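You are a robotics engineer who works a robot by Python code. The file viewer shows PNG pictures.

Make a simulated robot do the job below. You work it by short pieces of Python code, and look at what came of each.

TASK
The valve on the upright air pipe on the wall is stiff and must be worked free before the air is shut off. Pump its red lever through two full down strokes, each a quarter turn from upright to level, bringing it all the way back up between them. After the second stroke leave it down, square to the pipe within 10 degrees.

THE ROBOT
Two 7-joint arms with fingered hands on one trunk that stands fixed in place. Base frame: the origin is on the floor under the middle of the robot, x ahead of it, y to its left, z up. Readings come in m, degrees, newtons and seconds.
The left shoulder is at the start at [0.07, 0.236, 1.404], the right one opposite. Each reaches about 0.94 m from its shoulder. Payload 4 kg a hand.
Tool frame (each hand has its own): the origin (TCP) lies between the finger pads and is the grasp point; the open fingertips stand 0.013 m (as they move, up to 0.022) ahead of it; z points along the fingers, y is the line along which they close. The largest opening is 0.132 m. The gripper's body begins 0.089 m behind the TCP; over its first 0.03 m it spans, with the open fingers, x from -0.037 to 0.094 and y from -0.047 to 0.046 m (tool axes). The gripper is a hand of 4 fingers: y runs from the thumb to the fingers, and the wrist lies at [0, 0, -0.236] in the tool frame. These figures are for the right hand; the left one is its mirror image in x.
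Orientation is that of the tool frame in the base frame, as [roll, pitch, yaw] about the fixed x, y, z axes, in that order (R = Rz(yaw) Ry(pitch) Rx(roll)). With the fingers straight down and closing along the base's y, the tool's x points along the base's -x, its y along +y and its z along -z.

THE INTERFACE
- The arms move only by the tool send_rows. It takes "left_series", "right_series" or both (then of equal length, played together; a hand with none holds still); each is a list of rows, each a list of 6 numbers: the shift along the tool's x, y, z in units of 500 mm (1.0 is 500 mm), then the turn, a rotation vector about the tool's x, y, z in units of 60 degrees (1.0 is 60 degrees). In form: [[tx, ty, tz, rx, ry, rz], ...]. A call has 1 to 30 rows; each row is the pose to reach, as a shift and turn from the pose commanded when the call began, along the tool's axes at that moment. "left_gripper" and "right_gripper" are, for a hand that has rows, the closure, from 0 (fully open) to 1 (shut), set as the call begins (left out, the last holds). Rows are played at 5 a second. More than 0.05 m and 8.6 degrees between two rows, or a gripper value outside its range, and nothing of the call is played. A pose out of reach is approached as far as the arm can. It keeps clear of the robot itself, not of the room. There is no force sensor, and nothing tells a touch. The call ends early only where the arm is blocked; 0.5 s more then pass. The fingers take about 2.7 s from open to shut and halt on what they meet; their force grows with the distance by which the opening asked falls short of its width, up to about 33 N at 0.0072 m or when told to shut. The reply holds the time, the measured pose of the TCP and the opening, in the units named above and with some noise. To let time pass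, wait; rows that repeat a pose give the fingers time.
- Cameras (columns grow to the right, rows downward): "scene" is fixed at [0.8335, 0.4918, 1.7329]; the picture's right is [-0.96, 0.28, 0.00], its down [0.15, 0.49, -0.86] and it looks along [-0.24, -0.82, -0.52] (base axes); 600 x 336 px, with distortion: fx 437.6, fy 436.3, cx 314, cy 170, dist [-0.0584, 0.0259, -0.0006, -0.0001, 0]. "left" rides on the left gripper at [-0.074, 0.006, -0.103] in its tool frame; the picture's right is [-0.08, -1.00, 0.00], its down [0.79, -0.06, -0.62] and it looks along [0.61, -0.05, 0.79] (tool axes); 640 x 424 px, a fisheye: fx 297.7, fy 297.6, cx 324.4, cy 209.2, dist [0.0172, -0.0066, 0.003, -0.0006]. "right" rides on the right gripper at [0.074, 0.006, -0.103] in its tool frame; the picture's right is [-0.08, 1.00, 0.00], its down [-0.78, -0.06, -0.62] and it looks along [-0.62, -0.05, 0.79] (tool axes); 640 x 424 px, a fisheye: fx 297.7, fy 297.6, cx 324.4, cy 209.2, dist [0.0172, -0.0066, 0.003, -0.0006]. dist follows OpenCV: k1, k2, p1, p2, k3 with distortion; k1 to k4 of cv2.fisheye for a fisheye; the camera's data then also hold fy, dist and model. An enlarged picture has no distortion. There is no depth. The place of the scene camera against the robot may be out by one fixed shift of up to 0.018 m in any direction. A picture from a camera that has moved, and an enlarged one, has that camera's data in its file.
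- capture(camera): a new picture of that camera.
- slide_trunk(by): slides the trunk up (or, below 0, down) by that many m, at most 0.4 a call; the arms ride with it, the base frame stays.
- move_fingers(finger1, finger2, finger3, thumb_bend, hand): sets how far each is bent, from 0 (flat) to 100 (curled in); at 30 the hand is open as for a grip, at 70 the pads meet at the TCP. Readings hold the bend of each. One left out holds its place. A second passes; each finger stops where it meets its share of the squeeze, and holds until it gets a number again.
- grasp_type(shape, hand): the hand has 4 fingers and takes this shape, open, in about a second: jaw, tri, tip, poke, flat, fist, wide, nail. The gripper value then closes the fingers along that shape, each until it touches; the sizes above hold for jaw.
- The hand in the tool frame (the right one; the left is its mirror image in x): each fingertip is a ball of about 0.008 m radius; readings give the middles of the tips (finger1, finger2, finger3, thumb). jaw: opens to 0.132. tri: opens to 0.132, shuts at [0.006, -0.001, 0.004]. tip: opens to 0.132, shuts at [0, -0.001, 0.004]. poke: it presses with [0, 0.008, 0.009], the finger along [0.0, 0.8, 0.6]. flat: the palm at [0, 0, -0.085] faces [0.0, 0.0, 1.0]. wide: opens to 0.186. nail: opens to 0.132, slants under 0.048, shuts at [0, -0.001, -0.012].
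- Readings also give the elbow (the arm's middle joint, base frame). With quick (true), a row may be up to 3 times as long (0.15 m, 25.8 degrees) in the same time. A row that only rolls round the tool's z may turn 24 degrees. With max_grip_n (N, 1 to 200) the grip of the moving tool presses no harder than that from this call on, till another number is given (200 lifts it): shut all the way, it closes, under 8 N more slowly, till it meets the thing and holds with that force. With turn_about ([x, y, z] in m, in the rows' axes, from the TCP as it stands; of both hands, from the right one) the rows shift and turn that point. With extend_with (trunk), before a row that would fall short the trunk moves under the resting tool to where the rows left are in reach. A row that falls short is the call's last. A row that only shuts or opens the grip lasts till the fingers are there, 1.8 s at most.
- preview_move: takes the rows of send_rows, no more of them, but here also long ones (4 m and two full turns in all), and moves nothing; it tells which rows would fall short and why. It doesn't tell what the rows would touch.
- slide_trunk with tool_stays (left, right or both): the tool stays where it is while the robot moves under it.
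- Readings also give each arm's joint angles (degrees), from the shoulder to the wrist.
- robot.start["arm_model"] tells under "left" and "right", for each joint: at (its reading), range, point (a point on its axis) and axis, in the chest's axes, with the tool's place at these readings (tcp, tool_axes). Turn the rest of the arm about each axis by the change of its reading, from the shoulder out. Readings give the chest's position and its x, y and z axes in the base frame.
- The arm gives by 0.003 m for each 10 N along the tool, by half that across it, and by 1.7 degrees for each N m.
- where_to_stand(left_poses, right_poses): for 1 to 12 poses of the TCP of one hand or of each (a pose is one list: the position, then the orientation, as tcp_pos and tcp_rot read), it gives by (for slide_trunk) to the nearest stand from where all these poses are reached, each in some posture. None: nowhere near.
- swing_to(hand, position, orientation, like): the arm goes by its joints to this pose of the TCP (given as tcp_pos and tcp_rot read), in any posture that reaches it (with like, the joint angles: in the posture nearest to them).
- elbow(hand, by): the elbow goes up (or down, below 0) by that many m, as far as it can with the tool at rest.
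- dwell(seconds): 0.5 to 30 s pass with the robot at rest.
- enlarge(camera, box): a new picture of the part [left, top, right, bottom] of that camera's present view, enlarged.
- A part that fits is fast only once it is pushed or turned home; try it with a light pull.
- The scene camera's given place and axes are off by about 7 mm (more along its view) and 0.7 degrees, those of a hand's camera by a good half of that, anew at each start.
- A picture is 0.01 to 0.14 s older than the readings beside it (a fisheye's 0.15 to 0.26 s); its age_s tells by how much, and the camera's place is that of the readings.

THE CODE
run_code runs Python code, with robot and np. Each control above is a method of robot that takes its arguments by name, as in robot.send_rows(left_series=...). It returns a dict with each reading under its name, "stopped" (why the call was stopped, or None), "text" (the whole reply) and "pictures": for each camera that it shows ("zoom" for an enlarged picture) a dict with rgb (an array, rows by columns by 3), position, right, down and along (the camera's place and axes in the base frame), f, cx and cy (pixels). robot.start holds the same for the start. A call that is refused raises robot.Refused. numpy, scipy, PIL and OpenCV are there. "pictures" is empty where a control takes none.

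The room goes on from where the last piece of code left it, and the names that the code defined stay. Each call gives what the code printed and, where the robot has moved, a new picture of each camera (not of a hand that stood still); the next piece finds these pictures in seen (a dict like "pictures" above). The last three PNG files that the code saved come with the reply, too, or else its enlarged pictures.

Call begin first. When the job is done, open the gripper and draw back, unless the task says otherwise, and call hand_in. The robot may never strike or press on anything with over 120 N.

Request:
begin()

```text
The code runs in /workdir/runs/start0.
time_s: 0.0
left_tcp_pos: [0.4783, 0.0812, 1.4117]
left_tcp_rot: [179.9, -0.1, -180.0]
left_opening: 0.1317
left_shape: jaw
left_bend: [30.0, 30.0, 30.0, 30.0]
left_fingertips: [[-0.0233, 0.0741, 0.0048], [0.0004, 0.0737, 0.0054], [0.023, 0.0742, 0.0051], [0.0007, -0.0761, 0.0038]]
left_joint angles: [147.8, 14.4, -116.1, 91.2, -83.7, 54.9, -113.6]
left_elbow: [0.2667, 0.2978, 1.6885]
right_tcp_pos: [0.3525, -0.212, 1.4453]
right_tcp_rot: [179.9, -0.1, -180.0]
right_opening: 0.132
right_shape: jaw
right_bend: [30.0, 30.0, 30.0, 30.0]
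right_fingertips: [[0.0231, 0.0746, 0.0047], [0.0002, 0.0737, 0.0055], [-0.0229, 0.0734, 0.0051], [-0.0004, -0.0748, 0.0043]]
right_joint angles: [-5.4, 146.5, 51.2, 117.6, -81.9, 65.0, 63.8]
right_elbow: [0.1159, -0.407, 1.7044]
trunk travel left (down, up): [-0.883, 0.057]
chest position: [0.0038, -0.0003, 1.4044]
chest axes: [[1.0, 0.0, -0.0025], [0.0, 1.0, 0.0011], [0.0025, -0.0011, 1.0]]
at 0 s; pictures: scene, right, left
```

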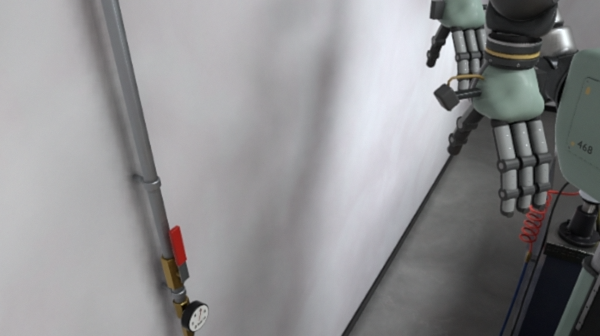

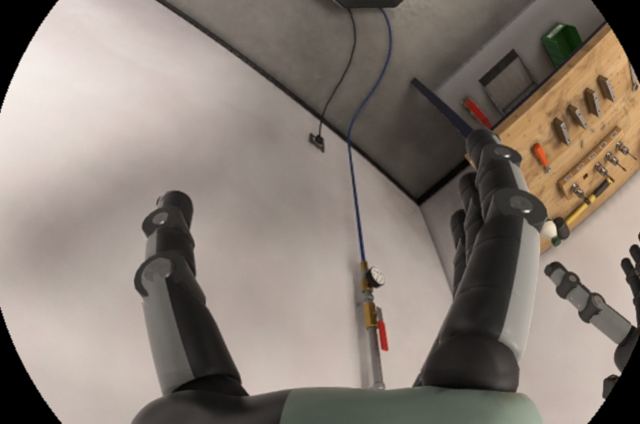

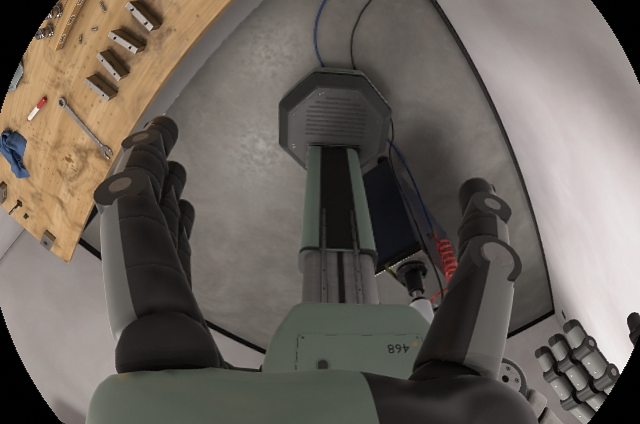

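```python
import numpy as np, cv2
from PIL import Image
for k,v in robot.start['pictures'].items():
    print(k,{a:(b if a!='rgb' else b.shape) for a,b in v.items()})
print(robot.start['arm_model'])
r=robot.enlarge(camera='scene',box=[130,200,250,336]); zs=r['pictures']['zoom']; Image.fromarray(zs['rgb']).save('zs.png')
print({a:(b if a!='rgb' else b.shape) for a,b in zs.items()})
r=robot.enlarge(camera='right',box=[320,250,430,390]); zr=r['pictures']['zoom']; Image.fromarray(zr['rgb']).save('zr.png')
print({a:(b if a!='rgb' else b.shape) for a,b in zr.items()})
```

```text
scene {'position': array([0.8335, 0.4918, 1.7329]), 'right': array([-0.9591,  0.2829,  0.    ]), 'down': array([ 0.1459,  0.4946, -0.8568]), 'along': array([-0.2424, -0.8218, -0.5157]), 'f': 437.6, 'cx': 314.0, 'cy': 170.0, 'fy': 436.3, 'dist': array([-0.0584,  0.0259, -0.0006, -0.0001,  0.    ]), 'model': 'radial', 'age_s': 0.05, 'rgb': (336, 600, 3)}
right {'position': array([ 0.2781, -0.2056,  1.5469]), 'right': array([0.0774, 0.997 , 0.001 ]), 'down': array([ 0.7853, -0.0617,  0.616 ]), 'along': array([ 0.6142, -0.047 , -0.7877]), 'f': 297.7, 'cx': 324.4, 'cy': 209.2, 'fy': 297.6, 'dist': array([ 0.0172, -0.0066,  0.003 , -0.0006]), 'model': 'fisheye', 'age_s': 0.225, 'rgb': (424, 640, 3)}
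left {'position': array([0.5516, 0.0878, 1.5161]), 'right': array([ 7.74e-02, -9.97e-01,  9.00e-04]), 'down': array([-0.7842, -0.0603,  0.6175]), 'along': array([-0.6156, -0.0484, -0.7866]), 'f': 297.7, 'cx': 324.4, 'cy': 209.2, 'fy': 297.6, 'dist': array([ 0.0172, -0.0066,  0.003 , -0.0006]), 'model': 'fisheye', 'age_s': 0.223, 'rgb': (424, 640, 3)}
{'left': {'at': [147.82, 14.43, -116.1, 91.22, -83.68, 54.86, -113.6], 'range': [[-66.0, 170.0], [-23.0, 147.0], [-147.0, 147.0], [2.0, 144.0], [-84.0, 84.0], [-115.0, 115.0], [-172.0, 172.0]], 'point': [[0.0664, 0.1638, 0.0003], [0.0664, 0.2371, 0.0002], [0.12, 0.2631, 0.0857], [0.2603, 0.2966, 0.2839], [0.4114, 0.0588, 0.2928], [0.4704, 0.0844, 0.2479], [0.4706, 0.0843, 0.1929]], 'axis': [[0.0, -1.0, 0.0011], [-0.8477, 0.0006, 0.5304], [-0.5137, -0.2501, -0.8207], [0.7032, 0.4254, -0.5697], [-0.524, -0.2315, -0.8196], [-0.4003, 0.9164, -0.0029], [-0.0041, 0.0014, 1.0]], 'slides': [False, False, False, False, False, False, False], 'tcp': [0.4714, 0.0841, 0.0115], 'tool_axes': [[-1.0, 0.0001, -0.0041], [0.0001, 1.0, -0.0014], [0.0041, -0.0014, -1.0]]}, 'right': {'at': [-5.42, 146.52, 51.21, 117.65, -81.94, 64.97, 63.76], 'range': [[-66.0, 170.0], [-23.0, 147.0], [-147.0, 147.0], [2.0, 144.0], [-84.0, 84.0], [-115.0, 115.0], [-172.0, 172.0]], 'point': [[0.0664, -0.1607, 0.0006], [0.0664, -0.2339, 0.0007], [0.0744, -0.2913, 0.0873], [0.1139, -0.4048, 0.301], [0.2804, -0.1776, 0.3133], [0.3443, -0.2091, 0.2804], [0.3445, -0.2091, 0.2254]], 'axis': [[0.0, -1.0, 0.0011], [-0.9958, 0.0001, 0.092], [0.0767, -0.5507, 0.8312], [-0.7444, 0.5229, 0.4152], [0.3758, -0.1859, 0.9079], [0.4422, 0.8969, 0.0007], [0.004, -0.0013, -1.0]], 'slides': [False, False, False, False, False, False, False], 'tcp': [0.3452, -0.2094, 0.044], 'tool_axes':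 [[-1.0, 0.0, -0.004], [0.0, 1.0, -0.0013], [0.004, -0.0013, -1.0]]}}
{'position': array([0.8335, 0.4918, 1.7329]), 'right': array([-0.9591,  0.2829,  0.    ]), 'down': array([ 0.1459,  0.4946, -0.8568]), 'along': array([-0.2424, -0.8218, -0.5157]), 'f': 1042.6, 'cx': 599.3, 'cy': -71.8, 'age_s': 0.05, 'rgb': (332, 600, 3)}
{'position': array([ 0.2781, -0.2056,  1.5469]), 'right': array([0.0774, 0.997 , 0.001 ]), 'down': array([ 0.7853, -0.0617,  0.616 ]), 'along': array([ 0.6142, -0.047 , -0.7877]), 'f': 1090.2, 'cx': 98.2, 'cy': -150.7, 'age_s': 0.225, 'rgb': (640, 640, 3)}
at 0 s; pictures: zs.png, zr.png
```

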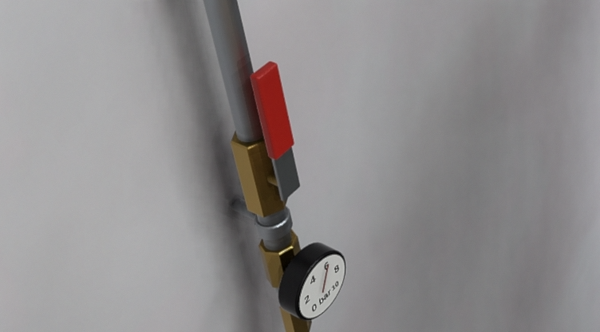

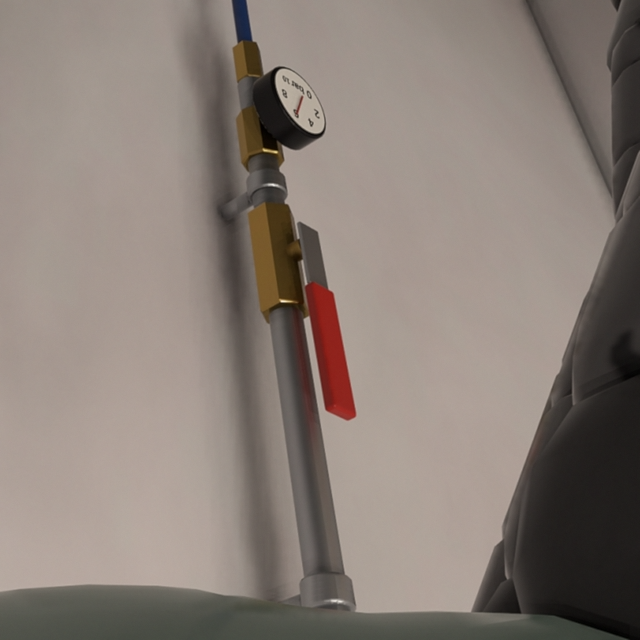

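```python
from scipy.spatial.transform import Rotation as Rot
np.set_printoptions(precision=4,suppress=True)
def ray(c,u,v):
    m=c.get('model')
    fy=c.get('fy',c['f'])
    K=np.array([[c['f'],0,c['cx']],[0,fy,c['cy']],[0,0,1.]])
    if m=='fisheye':
        x=(u-c['cx'])/c['f']; y=(v-c['cy'])/fy
        td=np.hypot(x,y); k=c['dist']; t=td
        for _ in range(20):
            t=td/(1+k[0]*t**2+k[1]*t**4+k[2]*t**6+k[3]*t**8)
        s=np.sin(t)/max(td,1e-9)
        d=np.array([x*s,y*s,np.cos(t)])
    elif m=='radial':
        p=cv2.undistortPoints(np.array([[[u,v]]],float),K,np.array(c['dist']))[0,0]; d=np.array([p[0],p[1],1])
    else:
        d=np.array([(u-c['cx'])/c['f'],(v-c['cy'])/fy,1])
    d=d[0]*c['right']+d[1]*c['down']+d[2]*c['along']
    return np.array(c['position']),d/np.linalg.norm(d)
def proj(c,P):
    q=np.array(P)-c['position']; x,y,z=q@c['right'],q@c['down'],q@c['along']
    m=c.get('model'); fy=c.get('fy',c['f'])
    if m=='fisheye':
        r=np.hypot(x,y); t=np.arctan2(r,z); k=c['dist']
        td=t*(1+k[0]*t**2+k[1]*t**4+k[2]*t**6+k[3]*t**8)
        return np.array([c['cx']+c['f']*td*x/r,c['cy']+fy*td*y/r])
    x/=z;y/=z
    if m=='radial':
        k=c['dist'];r2=x*x+y*y;s=1+k[0]*r2+k[1]*r2*r2
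        x,y=x*s+2*k[2]*x*y+k[3]*(r2+2*x*x),y*s+k[2]*(r2+2*y*y)+2*k[3]*x*y
    return np.array([c['cx']+c['f']*x,c['cy']+fy*y])
def tri(rays):
    A=np.zeros((3,3));b=np.zeros(3)
    for o,d in rays:
        M=np.eye(3)-np.outer(d,d);A+=M;b+=M@o
    P=np.linalg.solve(A,b)
    return P,[round(float(np.linalg.norm(np.cross(P-o,d))),4) for o,d in rays]
def onplane(r,p,n):
    o,d=r;return o+d*((np.array(p)-o)@n)/(d@n)
for n,a,b in [('tip',(265,68),(341,415)),('gauge',(323,288),(302,103)),('redbase',(283,153),(319,287)),('greyend',(291,194),(309,226)),('stem',(273,182),(294,250))]:
    print(n,tri([ray(zs,*a),ray(zr,*b)]))
S=robot.start['pictures']
up=np.array([0,0,1.])
for uv in [(175,8),(250,65),(320,120),(415,200)]:
    print(onplane(ray(S['right'],*uv),[0,0,0],up))
for uv in [(347,335),(400,245),(450,160)]:
    print(onplane(ray(S['scene'],*uv),[0,0,0],up))
```

```text
tip (array([ 0.894 , -0.1224,  1.2721]), [0.0027, 0.0027])
gauge (array([ 0.886 , -0.1106,  1.0623]), [0.002, 0.002])
redbase (array([ 0.8944, -0.1213,  1.1956]), [0.001, 0.001])
greyend (array([ 0.8947, -0.121 ,  1.1544]), [0.001, 0.001])
stem (array([ 0.907 , -0.1306,  1.1621]), [0.0001, 0.0001])
[ 0.1254 -0.9565  0.    ]
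[ 0.5158 -0.6062  0.    ]
[ 0.8646 -0.2738  0.    ]
[1.454  0.3075 0.    ]
[ 0.2994 -0.7658  0.    ]
[-0.2279 -1.2853  0.    ]
[-1.0723 -2.1102  0.    ]
at 0 s; pictures: none, as the robot has not moved
```

```python
ang=np.radians(44); w=np.array([np.cos(ang),np.sin(ang),0]); n=np.array([-np.sin(ang),np.cos(ang),0])
piv=np.array([0.895,-0.121,1.165])
def rpy(R): return Rot.from_matrix(R).as_euler('xyz',degrees=True)
def Rm(e): return Rot.from_euler('xyz',e,degrees=True).as_matrix()
def rv(a,deg): return Rot.from_rotvec(np.array(a,float)/np.linalg.norm(a)*np.radians(deg)).as_matrix()
def pose(p,R): return [float(x) for x in list(p)+list(rpy(R))]
AM=robot.start['arm_model']
print([k for k in robot.start.keys()])
def fk(h,q,full=False):
    m=AM[h]; R=np.eye(3); t=np.zeros(3); pts=[]
    for i in range(7):
        a=np.array(m['axis'][i]);p=np.array(m['point'][i])
        pts.append(R@p+t)
        Ri=rv(a,q[i]-m['at'][i])
        t=R@(p-Ri@p)+t; R=R@Ri
    P=R@np.array(m['tcp'])+t; Rt=R@np.array(m['tool_axes']).T
    return (P,Rt,pts) if full else (P,Rt)
for h in ['left','right']:
  for sgn in [1,-1]:
    for tilt in [0,20,40]:
        # z into wall, y along +-w
        z=-n; y=sgn*w; R0=np.column_stack([np.cross(y,z),y,z])
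        # tilt so that the wrist goes toward the lever's tip
        R0=rv(np.cross(n,up),tilt)@R0
        out=[]
        for th in [0,45,90,-45,-90]:
            Rr=rv(-n,th)
            P=piv+Rr@(up*0.08)
            r=robot.where_to_stand(**{h+'_poses':[pose(P,Rr@R0)]})
            out.append(r.get('by',r['text']))
        print(h,sgn,tilt,out)
```

```text
['stopped', 'text', 'time_s', 'left_tcp_pos', 'left_tcp_rot', 'left_opening', 'left_shape', 'left_bend', 'left_fingertips', 'left_joint angles', 'left_elbow', 'right_tcp_pos', 'right_tcp_rot', 'right_opening', 'right_shape', 'right_bend', 'right_fingertips', 'right_joint angles', 'right_elbow', 'trunk travel left (down, up)', 'chest position', 'chest axes', 'pictures', 'arm_model']
code3:30: UserWarning: Gimbal lock detected. Setting third angle to zero since it is not possible to uniquely determine all angles.
  r=robot.where_to_stand(**{h+'_poses':[pose(P,Rr@R0)]})
left 1 0 [None, -0.1, -0.2, None, None]
left 1 20 [None, -0.1, -0.2, None, None]
left 1 40 [None, None, -0.2, None, None]
left -1 0 [None, -0.1, -0.2, None, None]
left -1 20 [None, -0.1, -0.2, None, None]
left -1 40 [None, None, -0.2, None, None]
right 1 0 [None, -0.1, -0.2, None, None]
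right 1 20 [None, -0.1, -0.2, None, None]
right 1 40 [None, 0.0, -0.1, None, None]
right -1 0 [None, -0.1, -0.2, None, None]
right -1 20 [None, -0.1, -0.2, None, None]
right -1 40 [None, 0.0, -0.1, None, None]
at 0 s; pictures: scene
```

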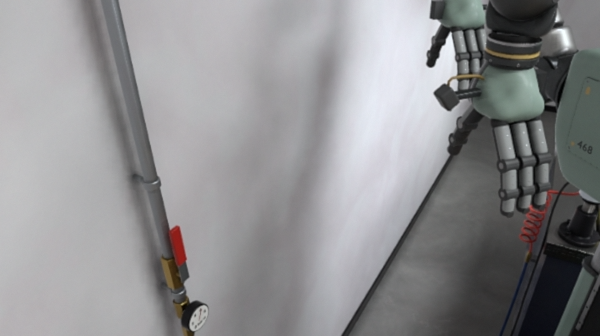

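```python
from scipy.optimize import least_squares
import warnings; warnings.filterwarnings('ignore')
st=robot.start
chest=np.array(st['chest position']); CA=np.array(st['chest axes']).T
def fkb(h,q,ch,full=False):
    o=fk(h,q,full)
    if full: return ch+CA@o[0],CA@o[1],[ch+CA@p for p in o[2]]
    return ch+CA@o[0],CA@o[1]
for h in ['left','right']:
    print(fkb(h,st[h+'_joint angles'],chest)[0],st[h+'_tcp_pos'])
    ds=[]
    for e in [2,10,20,30,45,60]:
        q=list(AM[h]['at']);q[3]=e
        P,R,pts=fk(h,q,True); ds.append(np.linalg.norm(pts[5]-pts[1]))
    print(np.array(ds))
def ik(h,P,R,ch,q0,wreg=0.002):
    rg=np.array(AM[h]['range']); mid=rg.mean(1); half=(rg[:,1]-rg[:,0])/2
    q0=np.clip(q0,rg[:,0]+.1,rg[:,1]-.1)
    def f(q):
        p,r=fkb(h,q,ch)
        return np.r_[(p-P),0.2*Rot.from_matrix(r@R.T).as_rotvec(),wreg*((q-mid)/half)**3]
    s=least_squares(f,q0,bounds=(rg[:,0],rg[:,1]),x_scale=50,max_nfev=60)
    e=f(s.x)
    return s.x,np.linalg.norm(e[:3]),np.degrees(np.linalg.norm(e[3:6])/0.2)
def toolR(th,yaw,sgn,tilt=0):
    # sgn=+1: tool x along the lever (to the tip); yaw about the vertical, toward +x
    z=-n; x=sgn*up; R0=np.column_stack([x,np.cross(z,x),z])
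    R0=rv(np.cross(n,up),tilt)@R0
    return rv(up,yaw)@rv(-n,th)@R0
ch=chest+np.array([0,0,-0.15])
for h,q0 in [('right',[60,30,0,50,0,0,0]),('left',[60,30,0,50,0,0,0])]:
  for sgn in [1,-1]:
    for yaw in [15,25]:
        q=np.array(q0,float); print(h,sgn,yaw)
        for th in [0,45,90]:
            P=piv+rv(-n,th)@(up*0.08)
            q,e,er=ik(h,P,toolR(th,yaw,sgn),ch,q)
            print('  ',th,q.round(0),round(e,4),round(er,1))
```

```text
[0.4751 0.0836 1.4147] [0.4783, 0.0812, 1.4117]
[0.6419 0.6439 0.6422 0.6357 0.6171 0.5883]
[ 0.3492 -0.2096  1.4476] [0.3525, -0.212, 1.4453]
[0.6442 0.6463 0.6445 0.638  0.6193 0.5902]
right 1 15
   0 [ 78.  -4. -73.  39.  47. -63. 128.] 0.0 0.0
   45 [ 62.  -6. -45.  56.  68. -41. 132.] 0.0 0.0
   90 [ 48. -15. -21.  65.  60. -18. 162.] 0.0 0.0
right 1 25
   0 [ 71.   2. -60.  55.  46. -54. 116.] 0.0 0.0
   45 [ 55.  -1. -38.  71.  55. -40. 130.] 0.0 0.0
   90 [ 41. -11. -19.  78.  48. -25. 162.] 0.0 0.0
right -1 15
   0 [ 84.   3. -86.  48.  26. -74. -26.] 0.0 0.0
   45 [ 82.  14. -91.  65.  42. -81.   9.] 0.0 0.0
   90 [  81.   17. -100.   70.   44.  -83.   60.] 0.0 0.0
right -1 25
   0 [ 76.   8. -73.  58.  37. -62. -45.] 0.0 0.0
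   45 [ 74.  19. -79.  74.  44. -68.  -2.] 0.0 0.0
   90 [ 71.  22. -85.  77.  51. -67.  42.] 0.0 0.0
left 1 15
   0 [ 82.   4. -73.  50.  -3. -15. -17.] 0.0 0.0
   45 [ 79.   4. -76.  59.   2. -23. -62.] 0.0 0.0
   90 [  78.    3.  -88.   60.    9.  -25. -102.] 0.0 0.0
left 1 25
   0 [ 82.   1. -77.  52.   2. -28. -16.] 0.0 0.0
   45 [ 80.   0. -80.  59.   7. -36. -62.] 0.0 0.0
   90 [  79.   -1.  -91.   59.   13.  -38. -101.] 0.0 0.0
left -1 15
   0 [ 69.  -5. -37.  50. -10. -18. 126.] 0.0 0.0
   45 [ 72.   1. -62.  59.  -1. -23. 103.] 0.0 0.0
   90 [ 72.   2. -76.  60.   8. -23.  66.] 0.0 0.0
left -1 25
   0 [ 69.  -7. -45.  51.   4. -27. 127.] 0.0 0.0
   45 [ 73.  -2. -68.  59.   9. -34. 103.] 0.0 0.0
   90 [ 73.  -2. -81.  59.  15. -36.  66.] 0.0 0.0
at 0 s; pictures: none, as the robot has not moved
```

```python
last={}
def upd(r):
    for k,v in r.items():
        if k not in('pictures','text'): last[k]=v
    return r
upd(st)
def cur(h): return np.array(last[h+'_tcp_pos']),Rm(last[h+'_tcp_rot'])
def show(r,h):
    print('stopped:',r['stopped'],'t',r.get('time_s'),h,r.get(h+'_tcp_pos'),r.get(h+'_tcp_rot'),'open',r.get(h+'_opening'),'bend',r.get(h+'_bend'),'q',r.get(h+'_joint angles'))
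r=upd(robot.slide_trunk(by=-0.14)); print(r['text'])
ch=np.array(last['chest position'])
Rv=toolR(0,0,-1,tilt=-25); print(Rv)
Pv=np.array([0.895,-0.121,1.25])+n*0.30
q,e,er=ik('left',Pv,Rv,ch,np.array([69,-5,-37,50,-10,-18,126.]));print(q,e,er)
```

```text
time_s: 2.3
left_tcp_pos: [0.4784, 0.0805, 1.2732]
left_tcp_rot: [179.9, -0.1, -180.0]
left_opening: 0.1317
left_shape: jaw
left_bend: [30.0, 30.0, 30.0, 30.0]
left_fingertips: [[-0.0233, 0.0741, 0.0048], [0.0004, 0.0737, 0.0054], [0.023, 0.0742, 0.0051], [0.0007, -0.0761, 0.0038]]
left_joint angles: [147.7, 14.4, -116.0, 91.2, -83.8, 54.8, -113.7]
left_elbow: [0.2639, 0.2979, 1.5477]
right_tcp_pos: [0.3522, -0.2133, 1.3054]
right_tcp_rot: [179.9, -0.1, -180.0]
right_opening: 0.132
right_shape: jaw
right_bend: [30.0, 30.0, 30.0, 30.0]
right_fingertips: [[0.0231, 0.0746, 0.0047], [0.0002, 0.0737, 0.0055], [-0.0229, 0.0734, 0.0051], [-0.0004, -0.0748, 0.0043]]
right_joint angles: [-5.5, 146.5, 51.3, 117.6, -81.9, 65.0, 63.8]
right_elbow: [0.1179, -0.4047, 1.5654]
trunk travel left (down, up): [-0.743, 0.197]
chest position: [0.0032, -0.0003, 1.2652]
chest axes: [[1.0, 0.0, -0.0023], [0.0, 1.0, 0.0011], [0.0023, -0.0011, 1.0]]
[[ 0.2936  0.7193  0.6296]
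 [-0.304   0.6947 -0.6519]
 [-0.9063 -0.      0.4226]]
[ 25.7353  13.9673  -2.693  102.8855 -34.939    4.6627 126.8027] 2.0162014978525205e-06 0.0014392623457501932
at 2 s; pictures: scene, right, left
```

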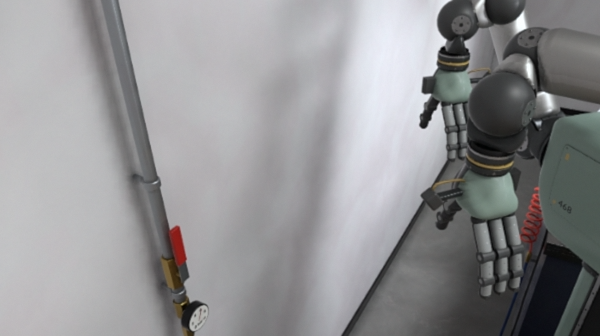

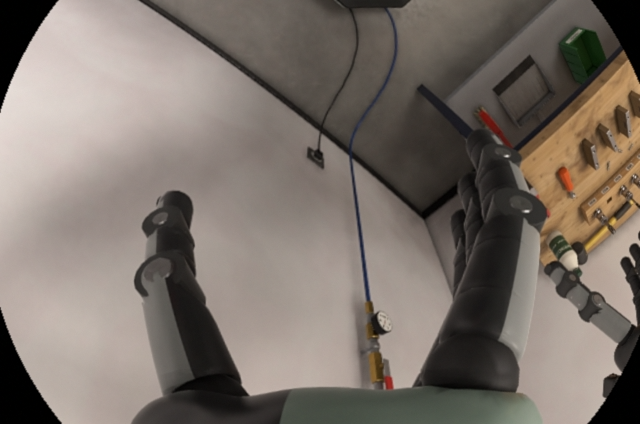

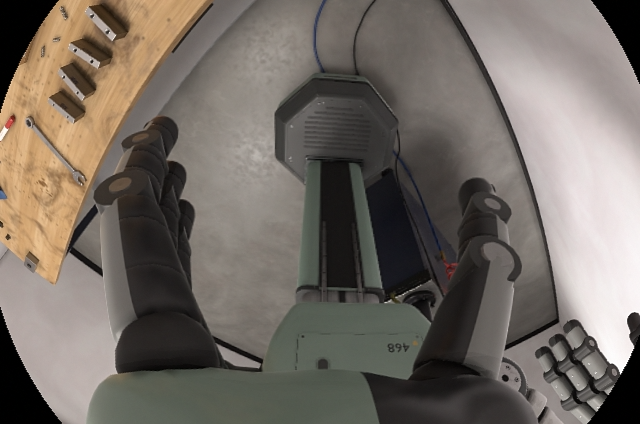

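```python
L0=S['left'];L1=seen['left']
for nm,a,b in [('corner',(68,260),(56,282)),('wrenchend',(106,152),(79,177)),('wrench2',(63,102),(31,122))]:
    print(nm,tri([ray(L0,*a),ray(L1,*b)]))
for uv in [(210,3),(130,120),(56,282)]:
    print(onplane(ray(L1,*uv),[0,0,0.9],up))
print('right pic'); 
for uv in [(500,165),(540,140),(600,85),(545,240)]:
    print(onplane(ray(seen['right'],*uv),[0,0,0.9],up))
for tilt,dz in [(-25,0),(-10,0.05),(0,0.08)]:
  for q0 in ([69,-5,-37,50,-10,-18,126.],[80,30,-80,90,20,-18,126.]):
    Rv=toolR(0,0,-1,tilt=tilt);Pv=np.array([0.895,-0.121,1.25+dz])+n*0.28
    q,e,er=ik('left',Pv,Rv,ch,np.array(q0),wreg=0.0002);print(tilt,q.round(0),round(e,4),fkb('left',q,ch,True)[2][3])
```

```text
corner (array([-0.404 ,  1.2619,  0.8218]), [0.0044, 0.0044])
wrenchend (array([0.196 , 0.7074, 0.8503]), [0.0008, 0.0008])
wrench2 (array([0.3683, 0.8278, 0.8556]), [0.0, 0.0])
[0.563  0.2633 0.9   ]
[0.3657 0.4455 0.9   ]
[-0.2715  1.0928  0.9   ]
right pic
[0.5829 0.1568 0.9   ]
[0.5198 0.2518 0.9   ]
[0.3722 0.4057 0.9   ]
[0.8416 0.4078 0.9   ]
-25 [ 28.  13.  -5. 100. -33.   5. 125.] 0.0 [0.2558 0.313  0.9807]
-25 [ 47.  44. -54. 101.  15.   8. 153.] 0.0 [0.2783 0.4594 1.0966]
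-10 [ 40.  18.  -4. 105. -48. -14. 142.] 0.0 [0.3057 0.3406 1.0308]
-10 [ 44.  35. -23. 106. -29.  -8. 152.] 0.0 [0.2948 0.4246 1.0768]
0 [ 52.  24.  -9. 103. -58. -19. 156.] 0.0 [0.3412 0.3719 1.0936]
0 [ 52.  25. -10. 103. -57. -19. 157.] 0.0 [0.34   0.3773 1.0959]
at 2 s; pictures: none, as the robot has not moved
```

```python
Rv=toolR(0,0,-1,tilt=-18);Pv=np.array([0.895,-0.121,1.29])+n*0.28
q,e,er=ik('left',Pv,Rv,ch,np.array([60,45,-65,101,20,0,150.]),wreg=0.00005);print(q.round(0),e,fkb('left',q,ch,True)[2][3])
q0=np.array(last['left_joint angles'])
for s in np.linspace(0,1,9):
    p,R,pts=fkb('left',q0+(q-q0)*s,ch,True); print(p,pts[3],round((p-piv)@n,3))
try:
    r=upd(robot.swing_to(hand='left',position=[float(x) for x in Pv],orientation=[float(x) for x in rpy(Rv)],like=[float(x) for x in q])); show(r,'left'); print(r['left_elbow'])
except robot.Refused as ex: print('refused',ex)
```

```text
[ 51.  46. -47. 106.   0.   0. 157.] 1.4709002784332426e-07 [0.2835 0.47   1.119 ]
[0.4745 0.0836 1.2751] [0.2648 0.2958 1.5484] 0.439
[0.4898 0.0229 1.2264] [0.3136 0.3176 1.5012] 0.385
[ 0.4955 -0.0401  1.2004] [0.3501 0.3397 1.4453] 0.336
[ 0.5027 -0.093   1.2007] [0.3727 0.3619 1.3841] 0.293
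[ 0.5215 -0.124   1.2222] [0.3807 0.3843 1.321 ] 0.257
[ 0.5568 -0.1237  1.2533] [0.3742 0.4065 1.2597] 0.233
[ 0.6056 -0.0877  1.2807] [0.3544 0.4283 1.2036] 0.225
[ 0.6578 -0.0174  1.2941] [0.3232 0.4496 1.1559] 0.239
[0.7005 0.0804 1.29  ] [0.2835 0.47   1.119 ] 0.28
refused it found no way there; nothing moved
at 2 s; pictures: scene
```

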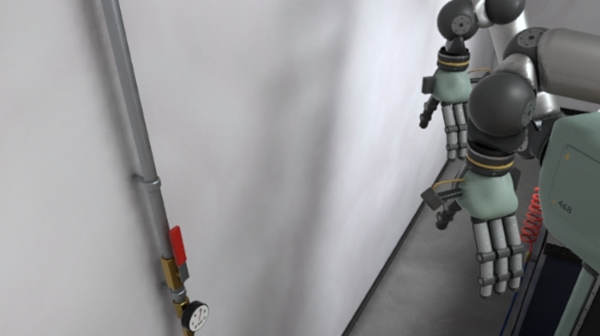

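```python
qT=q.copy()
def swing(h,P,R,like):
    try:
        r=upd(robot.swing_to(hand=h,position=[float(x) for x in P],orientation=[float(x) for x in rpy(R)],like=[float(x) for x in like])); show(r,h); print('elbow',r[h+'_elbow']); return True
    except robot.Refused as ex: print('refused',ex); return False
ok=True
for s,Pm in [(0.33,[0.54,0.03,1.27]),(0.66,[0.62,0.04,1.29])]:
    qm=q0+(qT-q0)*s
    _,Rmid=fkb('left',qm,ch)
    qq,e,er=ik('left',np.array(Pm),Rmid,ch,qm,wreg=0.00005); print(qq.round(0),e,er)
    ok=swing('left',Pm,Rmid,qq)
    if not ok: break
if ok: swing('left',Pv,Rv,qT)
```

```text
[ 126.   31. -100.   85.  -66.   53.  -41.] 4.784744840030445e-09 3.809777874742567e-06
stopped: None t 5.0 left [0.5409, 0.0304, 1.2701] [-169.4, -34.7, -117.7] open 0.1318 bend [30.0, 30.0, 30.0, 30.0] q [124.9, 31.2, -97.7, 85.0, -68.2, 51.9, -41.9]
elbow [0.3298, 0.3914, 1.4392]
[ 83.  47. -62.  90. -41.  39.  56.] 4.392911286110541e-08 2.5760828410084154e-06
stopped: None t 7.9 left [0.6183, 0.0397, 1.2901] [101.4, -18.9, 1.8] open 0.1318 bend [30.0, 30.0, 30.0, 30.0] q [101.8, 51.1, -92.1, 93.1, -14.2, 43.6, 71.1]
elbow [0.3077, 0.4885, 1.31]
refused it found no way there; nothing moved
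at 8 s; pictures: scene, left
```

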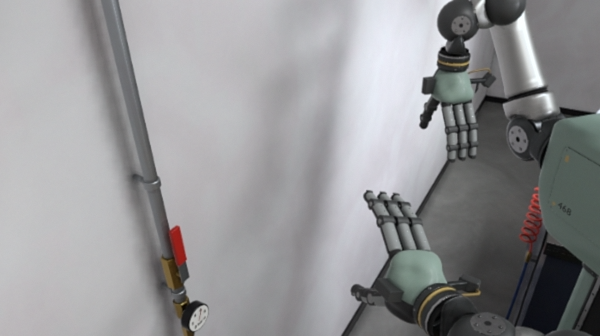

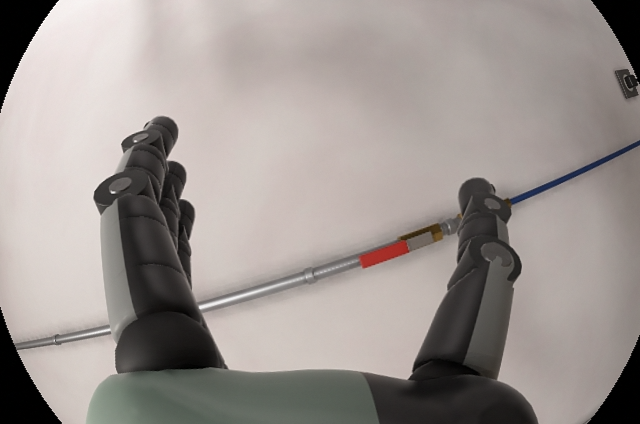

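```python
def zoom(cam,box,name=None):
    z=robot.enlarge(camera=cam,box=[int(b) for b in box])['pictures']['zoom']
    if name: Image.fromarray(z['rgb']).save(name)
    return z
z1=zoom('left',[345,185,475,305],'z1.png'); print({a:(b if a!='rgb' else b.shape) for a,b in z1.items()})
def rows_to(P0,R0,poses):
    out=[]
    for P,R in poses:
        out.append([float(x) for x in np.r_[R0.T@(P-P0)/0.5, Rot.from_matrix(R0.T@R).as_rotvec()/np.radians(60)]])
    return out
def interp(P0,R0,P,R,step=0.02,astep=5):
    v=Rot.from_matrix(R0.T@R).as_rotvec()
    N=max(1,int(np.ceil(max(np.linalg.norm(P-P0)/step,np.degrees(np.linalg.norm(v))/astep))))
    return [(P0+(P-P0)*k/N,R0@Rot.from_rotvec(v*k/N).as_matrix()) for k in range(1,N+1)]
P0,R0=cur('left')
print(robot.preview_move(left_series=rows_to(P0,R0,interp(P0,R0,Pv,Rv)))['text'])
```

```text
{'position': array([0.5362, 0.1387, 1.2899]), 'right': array([ 0.2369,  0.2066, -0.9494]), 'down': array([0.7022, 0.639 , 0.3143]), 'along': array([ 0.6714, -0.741 ,  0.0063]), 'f': 1271.1, 'cx': -88.2, 'cy': 144.6, 'age_s': 0.24, 'rgb': (640, 640, 3)}
every row is in reach
left fingertips at the last pose, as now bent (base frame): [[0.754, 0.134, 1.313], [0.759, 0.129, 1.291], [0.763, 0.124, 1.269], [0.65, 0.025, 1.291]]
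at 8 s; pictures: scene, z1.png
```

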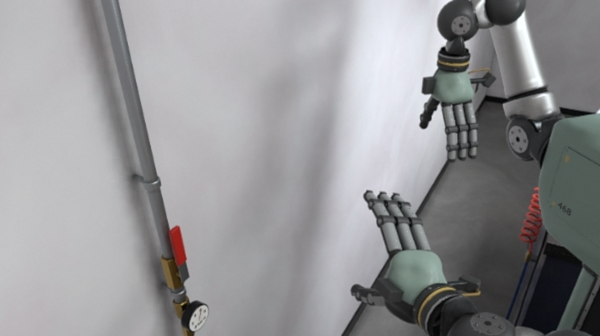

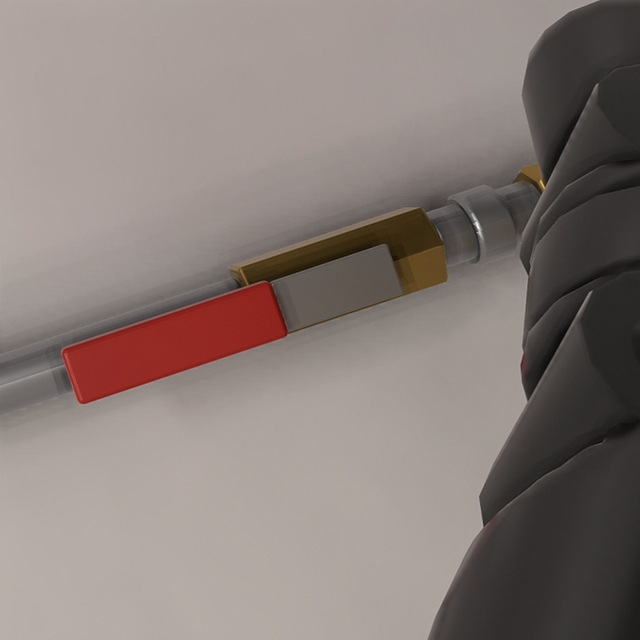

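```python
cmd={}
def play(h,poses,grip=None,**kw):
    P0,R0=cmd.get(h) or cur(h)
    r=None
    for i in range(0,len(poses),30):
        ch_=poses[i:i+30]
        a={h+'_series':rows_to(P0,R0,ch_)}
        if grip is not None: a[h+'_gripper']=grip
        a.update(kw)
        r=upd(robot.send_rows(**a))
        P0,R0=ch_[-1]
        if r['stopped']:
            cmd[h]=None; print(r['text']); return r
        cmd[h]=(P0,R0)
    p,R=cur(h)
    print('t',r['time_s'],'err mm (w,n,z)',(np.array([w,n,up])@(p-P0)*1000).round(1),'rot',np.degrees(Rot.from_matrix(R@R0.T).as_rotvec()@np.array([w,n,up]).T).round(1),'open',r[h+'_opening'],'bend',r[h+'_bend'],'q',r[h+'_joint angles'],'elbow',r[h+'_elbow'])
    return r
def go(h,P,R,step=0.02,astep=5,grip=None,**kw):
    P0,R0=cmd.get(h) or cur(h)
    return play(h,interp(P0,R0,np.array(P,float),R,step,astep),grip,**kw)
Pv2=np.array([0.895,-0.121,1.27])+n*0.17
Rv2=toolR(0,10,-1,tilt=-10)
P0,R0=cur('left')
print(robot.preview_move(left_series=rows_to(P0,R0,interp(P0,R0,Pv2,Rv2)))['text'])
r=go('left',Pv2,Rv2)
```

```text
every row is in reach
left fingertips at the last pose, as now bent (base frame): [[0.823, 0.061, 1.293], [0.826, 0.059, 1.27], [0.829, 0.056, 1.248], [0.737, -0.062, 1.271]]
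t 13.1 err mm (w,n,z) [ 1.4 -0.9 -1.1] rot [0.1 0.5 0.1] open 0.1318 bend [30.0, 30.0, 30.0, 30.0] q [64.7, 33.0, -61.5, 94.5, 2.4, -17.8, 155.7] elbow [0.3544, 0.3982, 1.1488]
at 13 s; pictures: scene, left
```

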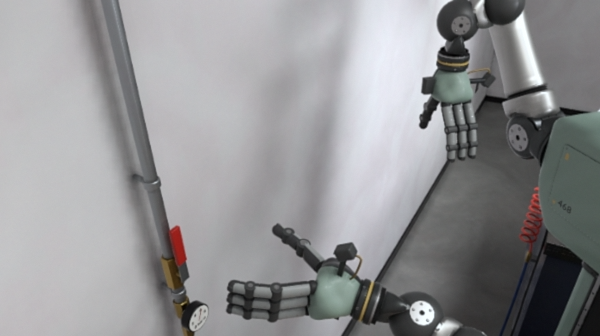

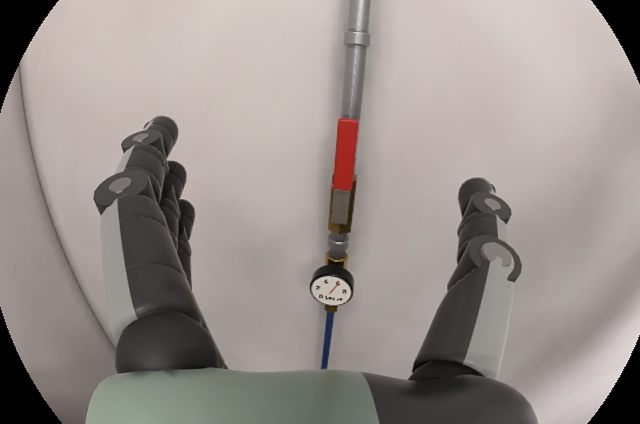

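```python
z2=zoom('left',[280,105,410,245],'z2.png'); print({a:(b if a!='rgb' else b.shape) for a,b in z2.items()})
Pv3=np.array([0.895,-0.121,1.245])+n*0.09-w*0.11
Rv3=toolR(0,45,-1,tilt=-15)
P0,R0=cmd['left']
print(robot.preview_move(left_series=rows_to(P0,R0,interp(P0,R0,Pv3,Rv3)))['text'])
```

```text
{'position': array([0.6875, 0.0746, 1.3243]), 'right': array([-0.5951, -0.7991,  0.0854]), 'down': array([-0.4236,  0.2215, -0.8784]), 'along': array([ 0.6829, -0.5589, -0.4703]), 'f': 1282.5, 'cx': 222.7, 'cy': 480.6, 'age_s': 0.252, 'rgb': (640, 640, 3)}
every row is in reach
left fingertips at the last pose, as now bent (base frame): [[0.755, -0.058, 1.268], [0.761, -0.058, 1.246], [0.767, -0.059, 1.224], [0.758, -0.208, 1.247]]
at 13 s; pictures: scene, z2.png
```

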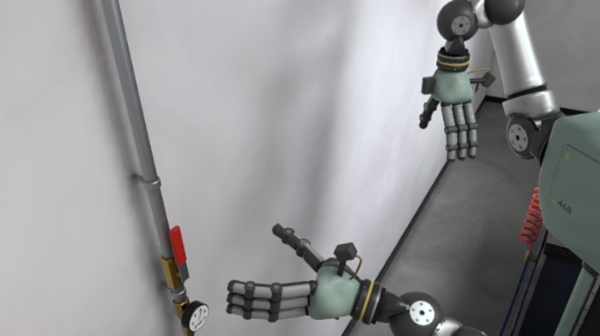

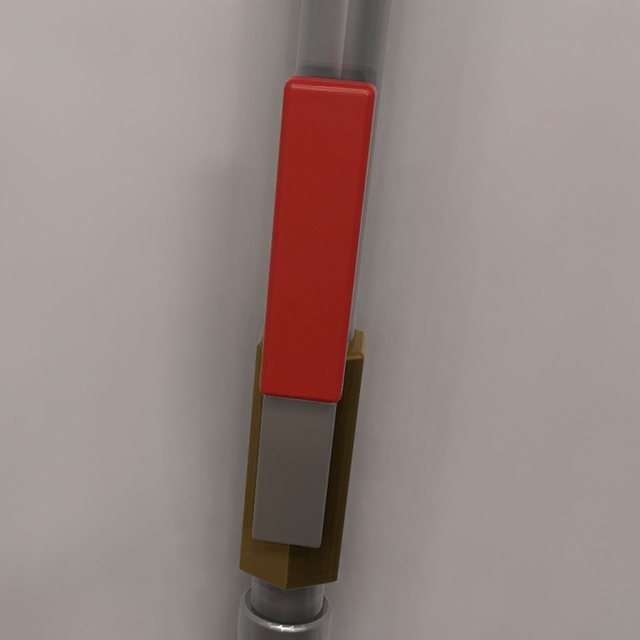

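```python
foot,res=tri([ray(zs,236,207),ray(zr,226,212)]); print(foot,res,(foot-piv)@n,(foot-piv)@w)
if (np.array([0.758,-0.208,1.247])-foot)@n>0.08:
    r=go('left',Pv3,Rv3)
    c=robot.capture(camera='left')['pictures']['left']
    u=proj(c,[0.895,-0.121,1.205]); print(u)
    z3=zoom('left',[u[0]-85,u[1]-85,u[0]+85,u[1]+85],'z3.png')
```

```text
[ 0.9431 -0.1685  1.1089] [0.0, 0.0] -0.06758491189999011 0.0016019823960132101
t 15.9 err mm (w,n,z) [ 0.7  0.8 -0.2] rot [ 0.1  0.  -0.2] open 0.1318 bend [30.0, 30.0, 30.0, 30.0] q [66.1, -7.7, -82.3, 68.9, 66.5, -46.1, 110.7] elbow [0.3828, 0.1576, 1.1305]
[302.8485 181.6612]
at 16 s; pictures: scene, left, z3.png
```

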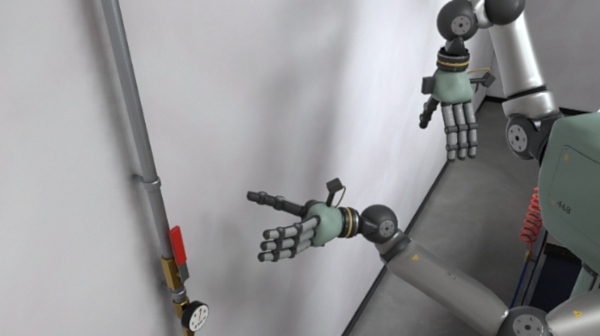

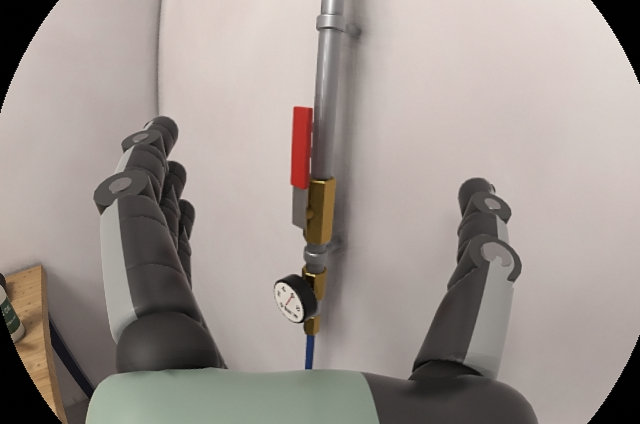

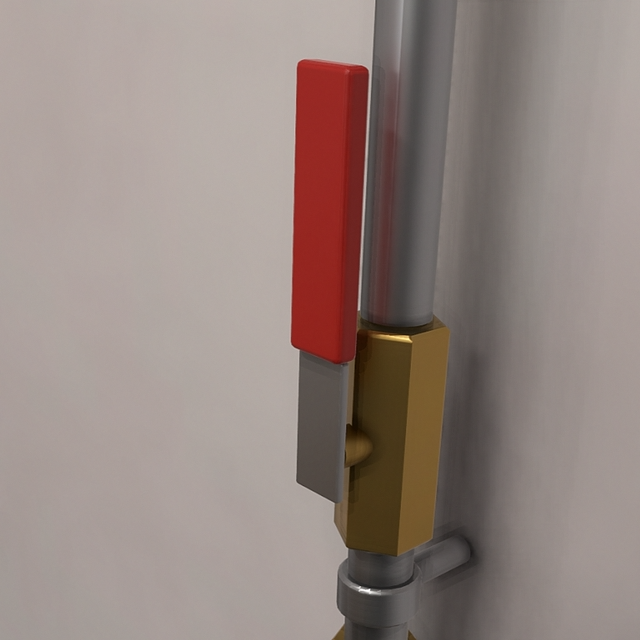

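```python
B=np.array([w,n,up])
pts={'rTL':[(80,403),(285,86),(298,64)],'rTR':[(63,350),(375,90),(351,70)],'rBL':[(287,333),(260,395),(291,346)],'rBR':[(272,284),(340,402),(341,363)],'gBL':[(403,294),(252,541),(297,482)],'gBR':[(390,247),(321,548),(338,503)],
'hexRtop':[None,(364,360),(412,340)],'hexRbot':[None,(337,581),(397,555)],'hexFbot':[None,(286,590),(348,548)]}
Q={}
for k,v in pts.items():
    P,res=tri([ray(z,*p) for z,p in zip([z1,z2,z3],v) if p]); Q[k]=P
    print(k,P,(B@(P-piv)*1000).round(1),res)
# stem: pixel in z3 on the plane w = lever centre
c0=(Q['gBL']+Q['gBR'])/2
for uv in [(352,445),(362,445)]:
    P=onplane(ray(z3,*uv),c0,w); print('stem',(B@(P-piv)*1000).round(1))
P=onplane(ray(z3,462,550),c0,w); print('foot',(B@(P-piv)*1000).round(1))
for uv in [(367,68),(355,360),(374,60),(455,60)]:
    P=onplane(ray(z3,*uv),Q['rTR'],w); print('side',(B@(P-piv)*1000).round(1))
for a,b in [('rTL','rTR'),('rBL','rBR'),('gBL','gBR')]:
    d=Q[a]-Q[b]; print(np.degrees(np.arctan2(d[1],d[0])),np.linalg.norm(d))
```

```text
rTL [ 0.9011 -0.1098  1.2694] [ 12.2   3.8 104.4] [0.0044, 0.0026, 0.0022]
rTR [ 0.8877 -0.123   1.2699] [ -6.6   3.6 104.9] [0.0049, 0.0028, 0.0023]
rBL [ 0.9007 -0.1105  1.1965] [11.3  3.6 31.5] [0.0048, 0.002, 0.003]
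rBR [ 0.8889 -0.1243  1.1963] [-6.7  1.8 31.3] [0.005, 0.002, 0.0032]
gBL [ 0.9025 -0.1133  1.1542] [ 10.8   0.3 -10.8] [0.0043, 0.0011, 0.0033]
gBR [ 0.8908 -0.1256  1.1539] [ -6.2  -0.4 -11.1] [0.0049, 0.002, 0.0035]
hexRtop [ 0.9007 -0.142   1.2024] [-10.5 -19.1  37.4] [0.0007, 0.0007]
hexRbot [ 0.8991 -0.1425  1.1366] [-12.  -18.3 -28.4] [0.0005, 0.0005]
hexFbot [ 0.9036 -0.1281  1.1356] [  1.2 -11.  -29.4] [0.0005, 0.0005]
stem [  2.3 -11.4   4.4]
stem [  2.3 -15.5   3.3]
foot [  2.3 -67.5 -50.4]
side [ -6.6  -0.3 107.5]
side [-6.6 -1.9 34.7]
side [ -6.6  -2.5 109.3]
side [ -6.6 -31.4 109.6]
44.60322558031174 0.018849556137454974
49.559198500177104 0.018118140258024197
46.325602761409066 0.017021944693969705
at 16 s; pictures: none, as the robot has not moved
```

```python
ang=np.radians(44.3); w=np.array([np.cos(ang),np.sin(ang),0]); n=np.array([-np.sin(ang),np.cos(ang),0]); B=np.array([w,n,up])
piv=np.array([0.8965,-0.1195,1.169])
def arc(th,yaw=13,r=0.072,dn=0.0,dw=0.0,tilt=0):
    Rr=rv(-n,th)
    return piv+Rr@(up*r+w*dw)+n*dn, Rr@toolR(0,yaw,-1,tilt)
for dz in [0,-0.04]:
  for yaw in [6,10,14]:
    c=np.array(last['chest position'])+[0,0,dz]; q=np.array([69,-5,-37,50,-10,-18,126.]); print(dz,yaw)
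    for th in [-5,0,30,60,95]:
        P,R=arc(th,yaw); q,e,er=ik('left',P,R,c,q); print('   ',th,q.round(0),round(e,4))
```

```text
0 6
    -5 [ 71.  -6. -28.  40. -23.  -8. 125.] 0.0
    0 [ 71.  -5. -32.  42. -21.  -8. 124.] 0.0
    30 [ 70.   1. -51.  51. -10.  -5. 110.] 0.0
    60 [ 71.   3. -65.  53.  -0.  -2.  90.] 0.0
    95 [ 70.   3. -72.  49.   5.   6.  59.] 0.0
0 10
    -5 [ 69.  -6. -31.  45. -18. -13. 127.] 0.0
    0 [ 69.  -5. -34.  46. -16. -12. 125.] 0.0
    30 [ 69.   0. -53.  53.  -4.  -8. 110.] 0.0
    60 [ 69.   2. -67.  53.   6.  -2.  90.] 0.0
    95 [ 68.   1. -71.  46.   9.  10.  58.] 0.0
0 14
    -5 [ 68.  -6. -33.  48. -12. -17. 127.] 0.0
    0 [ 68.  -5. -37.  49. -10. -16. 125.] 0.0
    30 [ 68.  -0. -55.  54.   2. -10. 110.] 0.0
    60 [ 68.   1. -68.  51.  12.  -1.  89.] 0.0
    95 [ 67.  -1. -69.  41.  12.  16.  56.] 0.0
-0.04 6
    -5 [ 75.  -6. -27.  39. -25. -11. 126.] 0.0
    0 [ 74.  -5. -30.  42. -23. -10. 125.] 0.0
    30 [ 73.   1. -49.  51. -13.  -8. 111.] 0.0
    60 [ 74.   4. -64.  55.  -3.  -4.  92.] 0.0
    95 [ 73.   4. -72.  52.   2.   3.  61.] 0.0
-0.04 10
    -5 [ 73.  -6. -29.  44. -20. -15. 128.] 0.0
    0 [ 72.  -5. -33.  46. -18. -15. 126.] 0.0
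    30 [ 72.   0. -51.  54.  -7. -10. 111.] 0.0
    60 [ 73.   3. -66.  55.   3.  -4.  92.] 0.0
    95 [ 72.   3. -72.  50.   7.   7.  60.] 0.0
-0.04 14
    -5 [ 72.  -6. -32.  47. -15. -20. 128.] 0.0
    0 [ 71.  -5. -35.  49. -13. -19. 126.] 0.0
    30 [ 71.  -0. -54.  55.  -1. -13. 111.] 0.0
    60 [ 71.   2. -67.  54.   9.  -4.  91.] 0.0
    95 [ 70.   1. -71.  46.  11.  11.  59.] 0.0
at 16 s; pictures: none, as the robot has not moved
```

```python
YAW=10
P,R=arc(0,YAW,dn=0.09); r=go('left',P,R)
P,R=arc(0,YAW,dn=0.06); r=go('left',P,R)
robot.dwell(seconds=0.5)
def look(name,center,half):
    rr=robot.capture(camera='left'); c=rr['pictures']['left']; u=proj(c,center)
    return zoom('left',[max(0,u[0]-half),max(0,u[1]-half),min(640,u[0]+half),min(424,u[1]+half)],name)
z4=look('z4.png',piv+up*0.04,115)
r=play('left',[arc(t,YAW,dn=0.06) for t in np.arange(5,91,5)])
robot.dwell(seconds=0.5)
z5=look('z5.png',piv+up*0.04,115)
```

```text
t 18.0 err mm (w,n,z) [ 0.1 -3.7  1. ] rot [-0.   0.2  0.2] open 0.1318 bend [30.0, 30.0, 30.0, 30.0] q [66.2, 17.5, -52.5, 76.8, -12.9, -19.4, 149.6] elbow [0.3878, 0.3163, 1.1454]
t 18.9 err mm (w,n,z) [ 1.2 -1.1  1.6] rot [-0.   0.2  0.1] open 0.1318 bend [30.0, 30.0, 30.0, 30.0] q [68.4, 12.8, -53.1, 69.1, -12.1, -17.0, 147.8] elbow [0.3978, 0.2869, 1.1543]
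t 24.1 err mm (w,n,z) [ 2.3 -1.   0.9] rot [0.1 0.5 0.1] open 0.1318 bend [30.0, 30.0, 30.0, 30.0] q [74.3, 15.9, -90.8, 68.1, 21.6, -3.3, 77.7] elbow [0.3982, 0.3024, 1.1729]
at 25 s; pictures: scene, left, z4.png, z5.png
```

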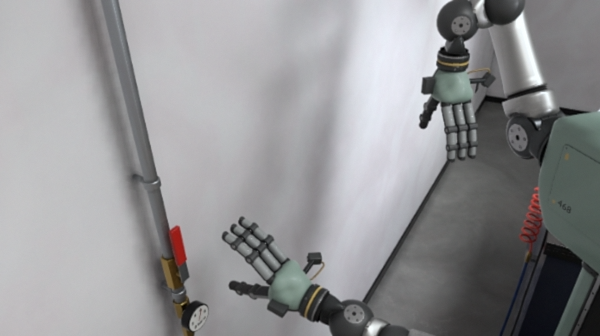

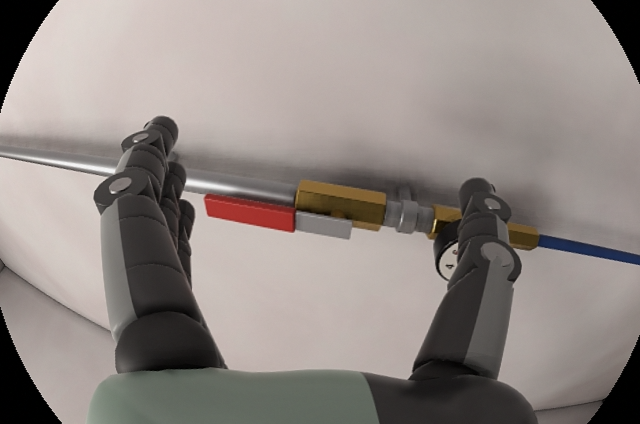

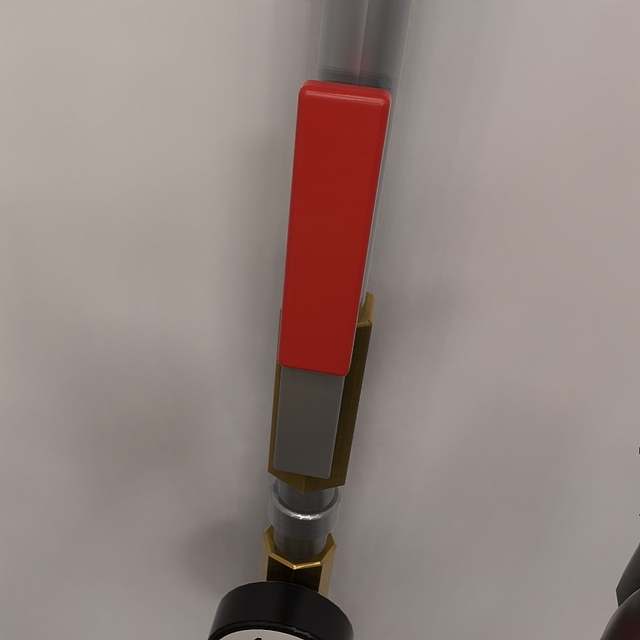

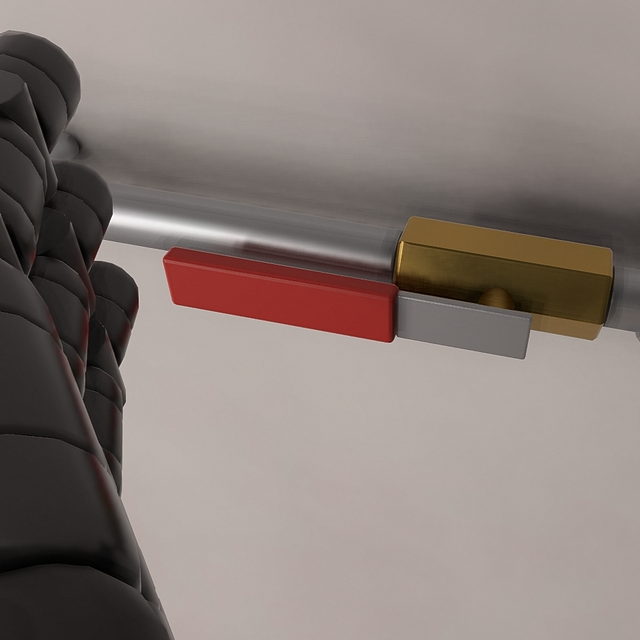

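```python
Z=[z1,z2,z3,z4,z5]
obs={'rTL':[(80,403),(285,86),(298,64),(300,92),(173,304)],
'rTR':[(63,350),(375,90),(351,70),(389,99),(163,261)],
'rBL':[(287,333),(260,395),(291,346),(279,366),(392,343)],
'rBR':[(272,284),(340,402),(341,363),(348,376),(393,296)],
'gBL':[(403,294),(252,541),(297,482),(274,472),(525,359)],
'gBR':[(390,247),(321,548),(338,503),(330,479),(530,316)],
'hexRtop':[None,(364,360),(412,340),(372,326),(402,241)],
'hexRbot':[None,(337,581),(397,555),(345,485),(613,277)],
'hexFbot':[None,(286,590),(348,548),(304,492),(604,324)]}
keys=list(obs)
def corr(c,x):
    A=np.column_stack([c['right'],c['down'],c['along']]); A2=A@Rot.from_rotvec(x[3:6]).as_matrix()
    d=dict(c); d.update(position=c['position']+A@x[:3],right=A2[:,0],down=A2[:,1],along=A2[:,2]); return d
def f(x):
    out=[x[:3]/0.004,x[3:6]/np.radians(0.4)]
    for i,k in enumerate(keys):
        P=x[6+3*i:9+3*i]
        for z,uv in zip(Z,obs[k]):
            if uv: out.append((proj(corr(z,x),P)-uv)/3)
    return np.concatenate(out)
s=least_squares(f,np.r_[np.zeros(6),np.concatenate([Q[k] for k in keys])],x_scale=0.001)
XC=s.x[:6]; print(XC[:3]*1000,np.degrees(XC[3:]),np.sqrt(np.mean(s.fun[6:]**2))*3)
for i,k in enumerate(keys):
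    Q[k]=s.x[6+3*i:9+3*i]; print(k,Q[k],(B@(Q[k]-piv)*1000).round(1))
c0=(Q['gBL']+Q['gBR'])/2
for z,uv in [(z3,(352,445)),(z5,(496,303))]:
    P=onplane(ray(corr(z,XC),*uv),c0,w); print('stem',(B@(P-piv)*1000).round(1))
for uv in [(367,68),(355,360),(374,60),(455,60)]:
    P=onplane(ray(corr(z3,XC),*uv),Q['rTR'],w); print('side',(B@(P-piv)*1000).round(1))
for a,b in [('rTL','rTR'),('rBL','rBR'),('gBL','gBR')]:
    d=Q[a]-Q[b]; print(np.degrees(np.arctan2(d[1],d[0])),np.linalg.norm(d))
```

```text
[-3.3085  4.7497  0.1726] [0.1561 0.3387 0.1966] 2.277625101392863
rTL [ 0.9012 -0.1077  1.2674] [11.6  5.2 98.4]
rTR [ 0.8878 -0.1207  1.2682] [-7.1  5.2 99.2]
rBL [ 0.9001 -0.1082  1.1951] [10.5  5.6 26.1]
rBR [ 0.8872 -0.1217  1.1954] [-8.1  4.9 26.4]
gBL [ 0.901  -0.1107  1.1533] [  9.4   3.2 -15.7]
gBR [ 0.8886 -0.1228  1.1538] [ -7.9   3.1 -15.2]
hexRtop [ 0.8995 -0.1407  1.1986] [-12.6 -17.3  29.6]
hexRbot [ 0.899  -0.1414  1.132 ] [-13.5 -17.4 -37. ]
hexFbot [ 0.9035 -0.1269  1.1315] [ -0.1 -10.2 -37.5]
stem [  0.7 -10.2  -3.8]
stem [  0.7 -11.4  -3.1]
side [-7.1 -0.1 99.5]
side [-7.1 -1.6 26.1]
side [ -7.1  -2.3 101.3]
side [ -7.1 -31.9 101.6]
44.13830336987758 0.018735002024463404
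46.20407383092794 0.01864819495375954
44.530352950082886 0.0173047110185456
at 25 s; pictures: none, as the robot has not moved
```

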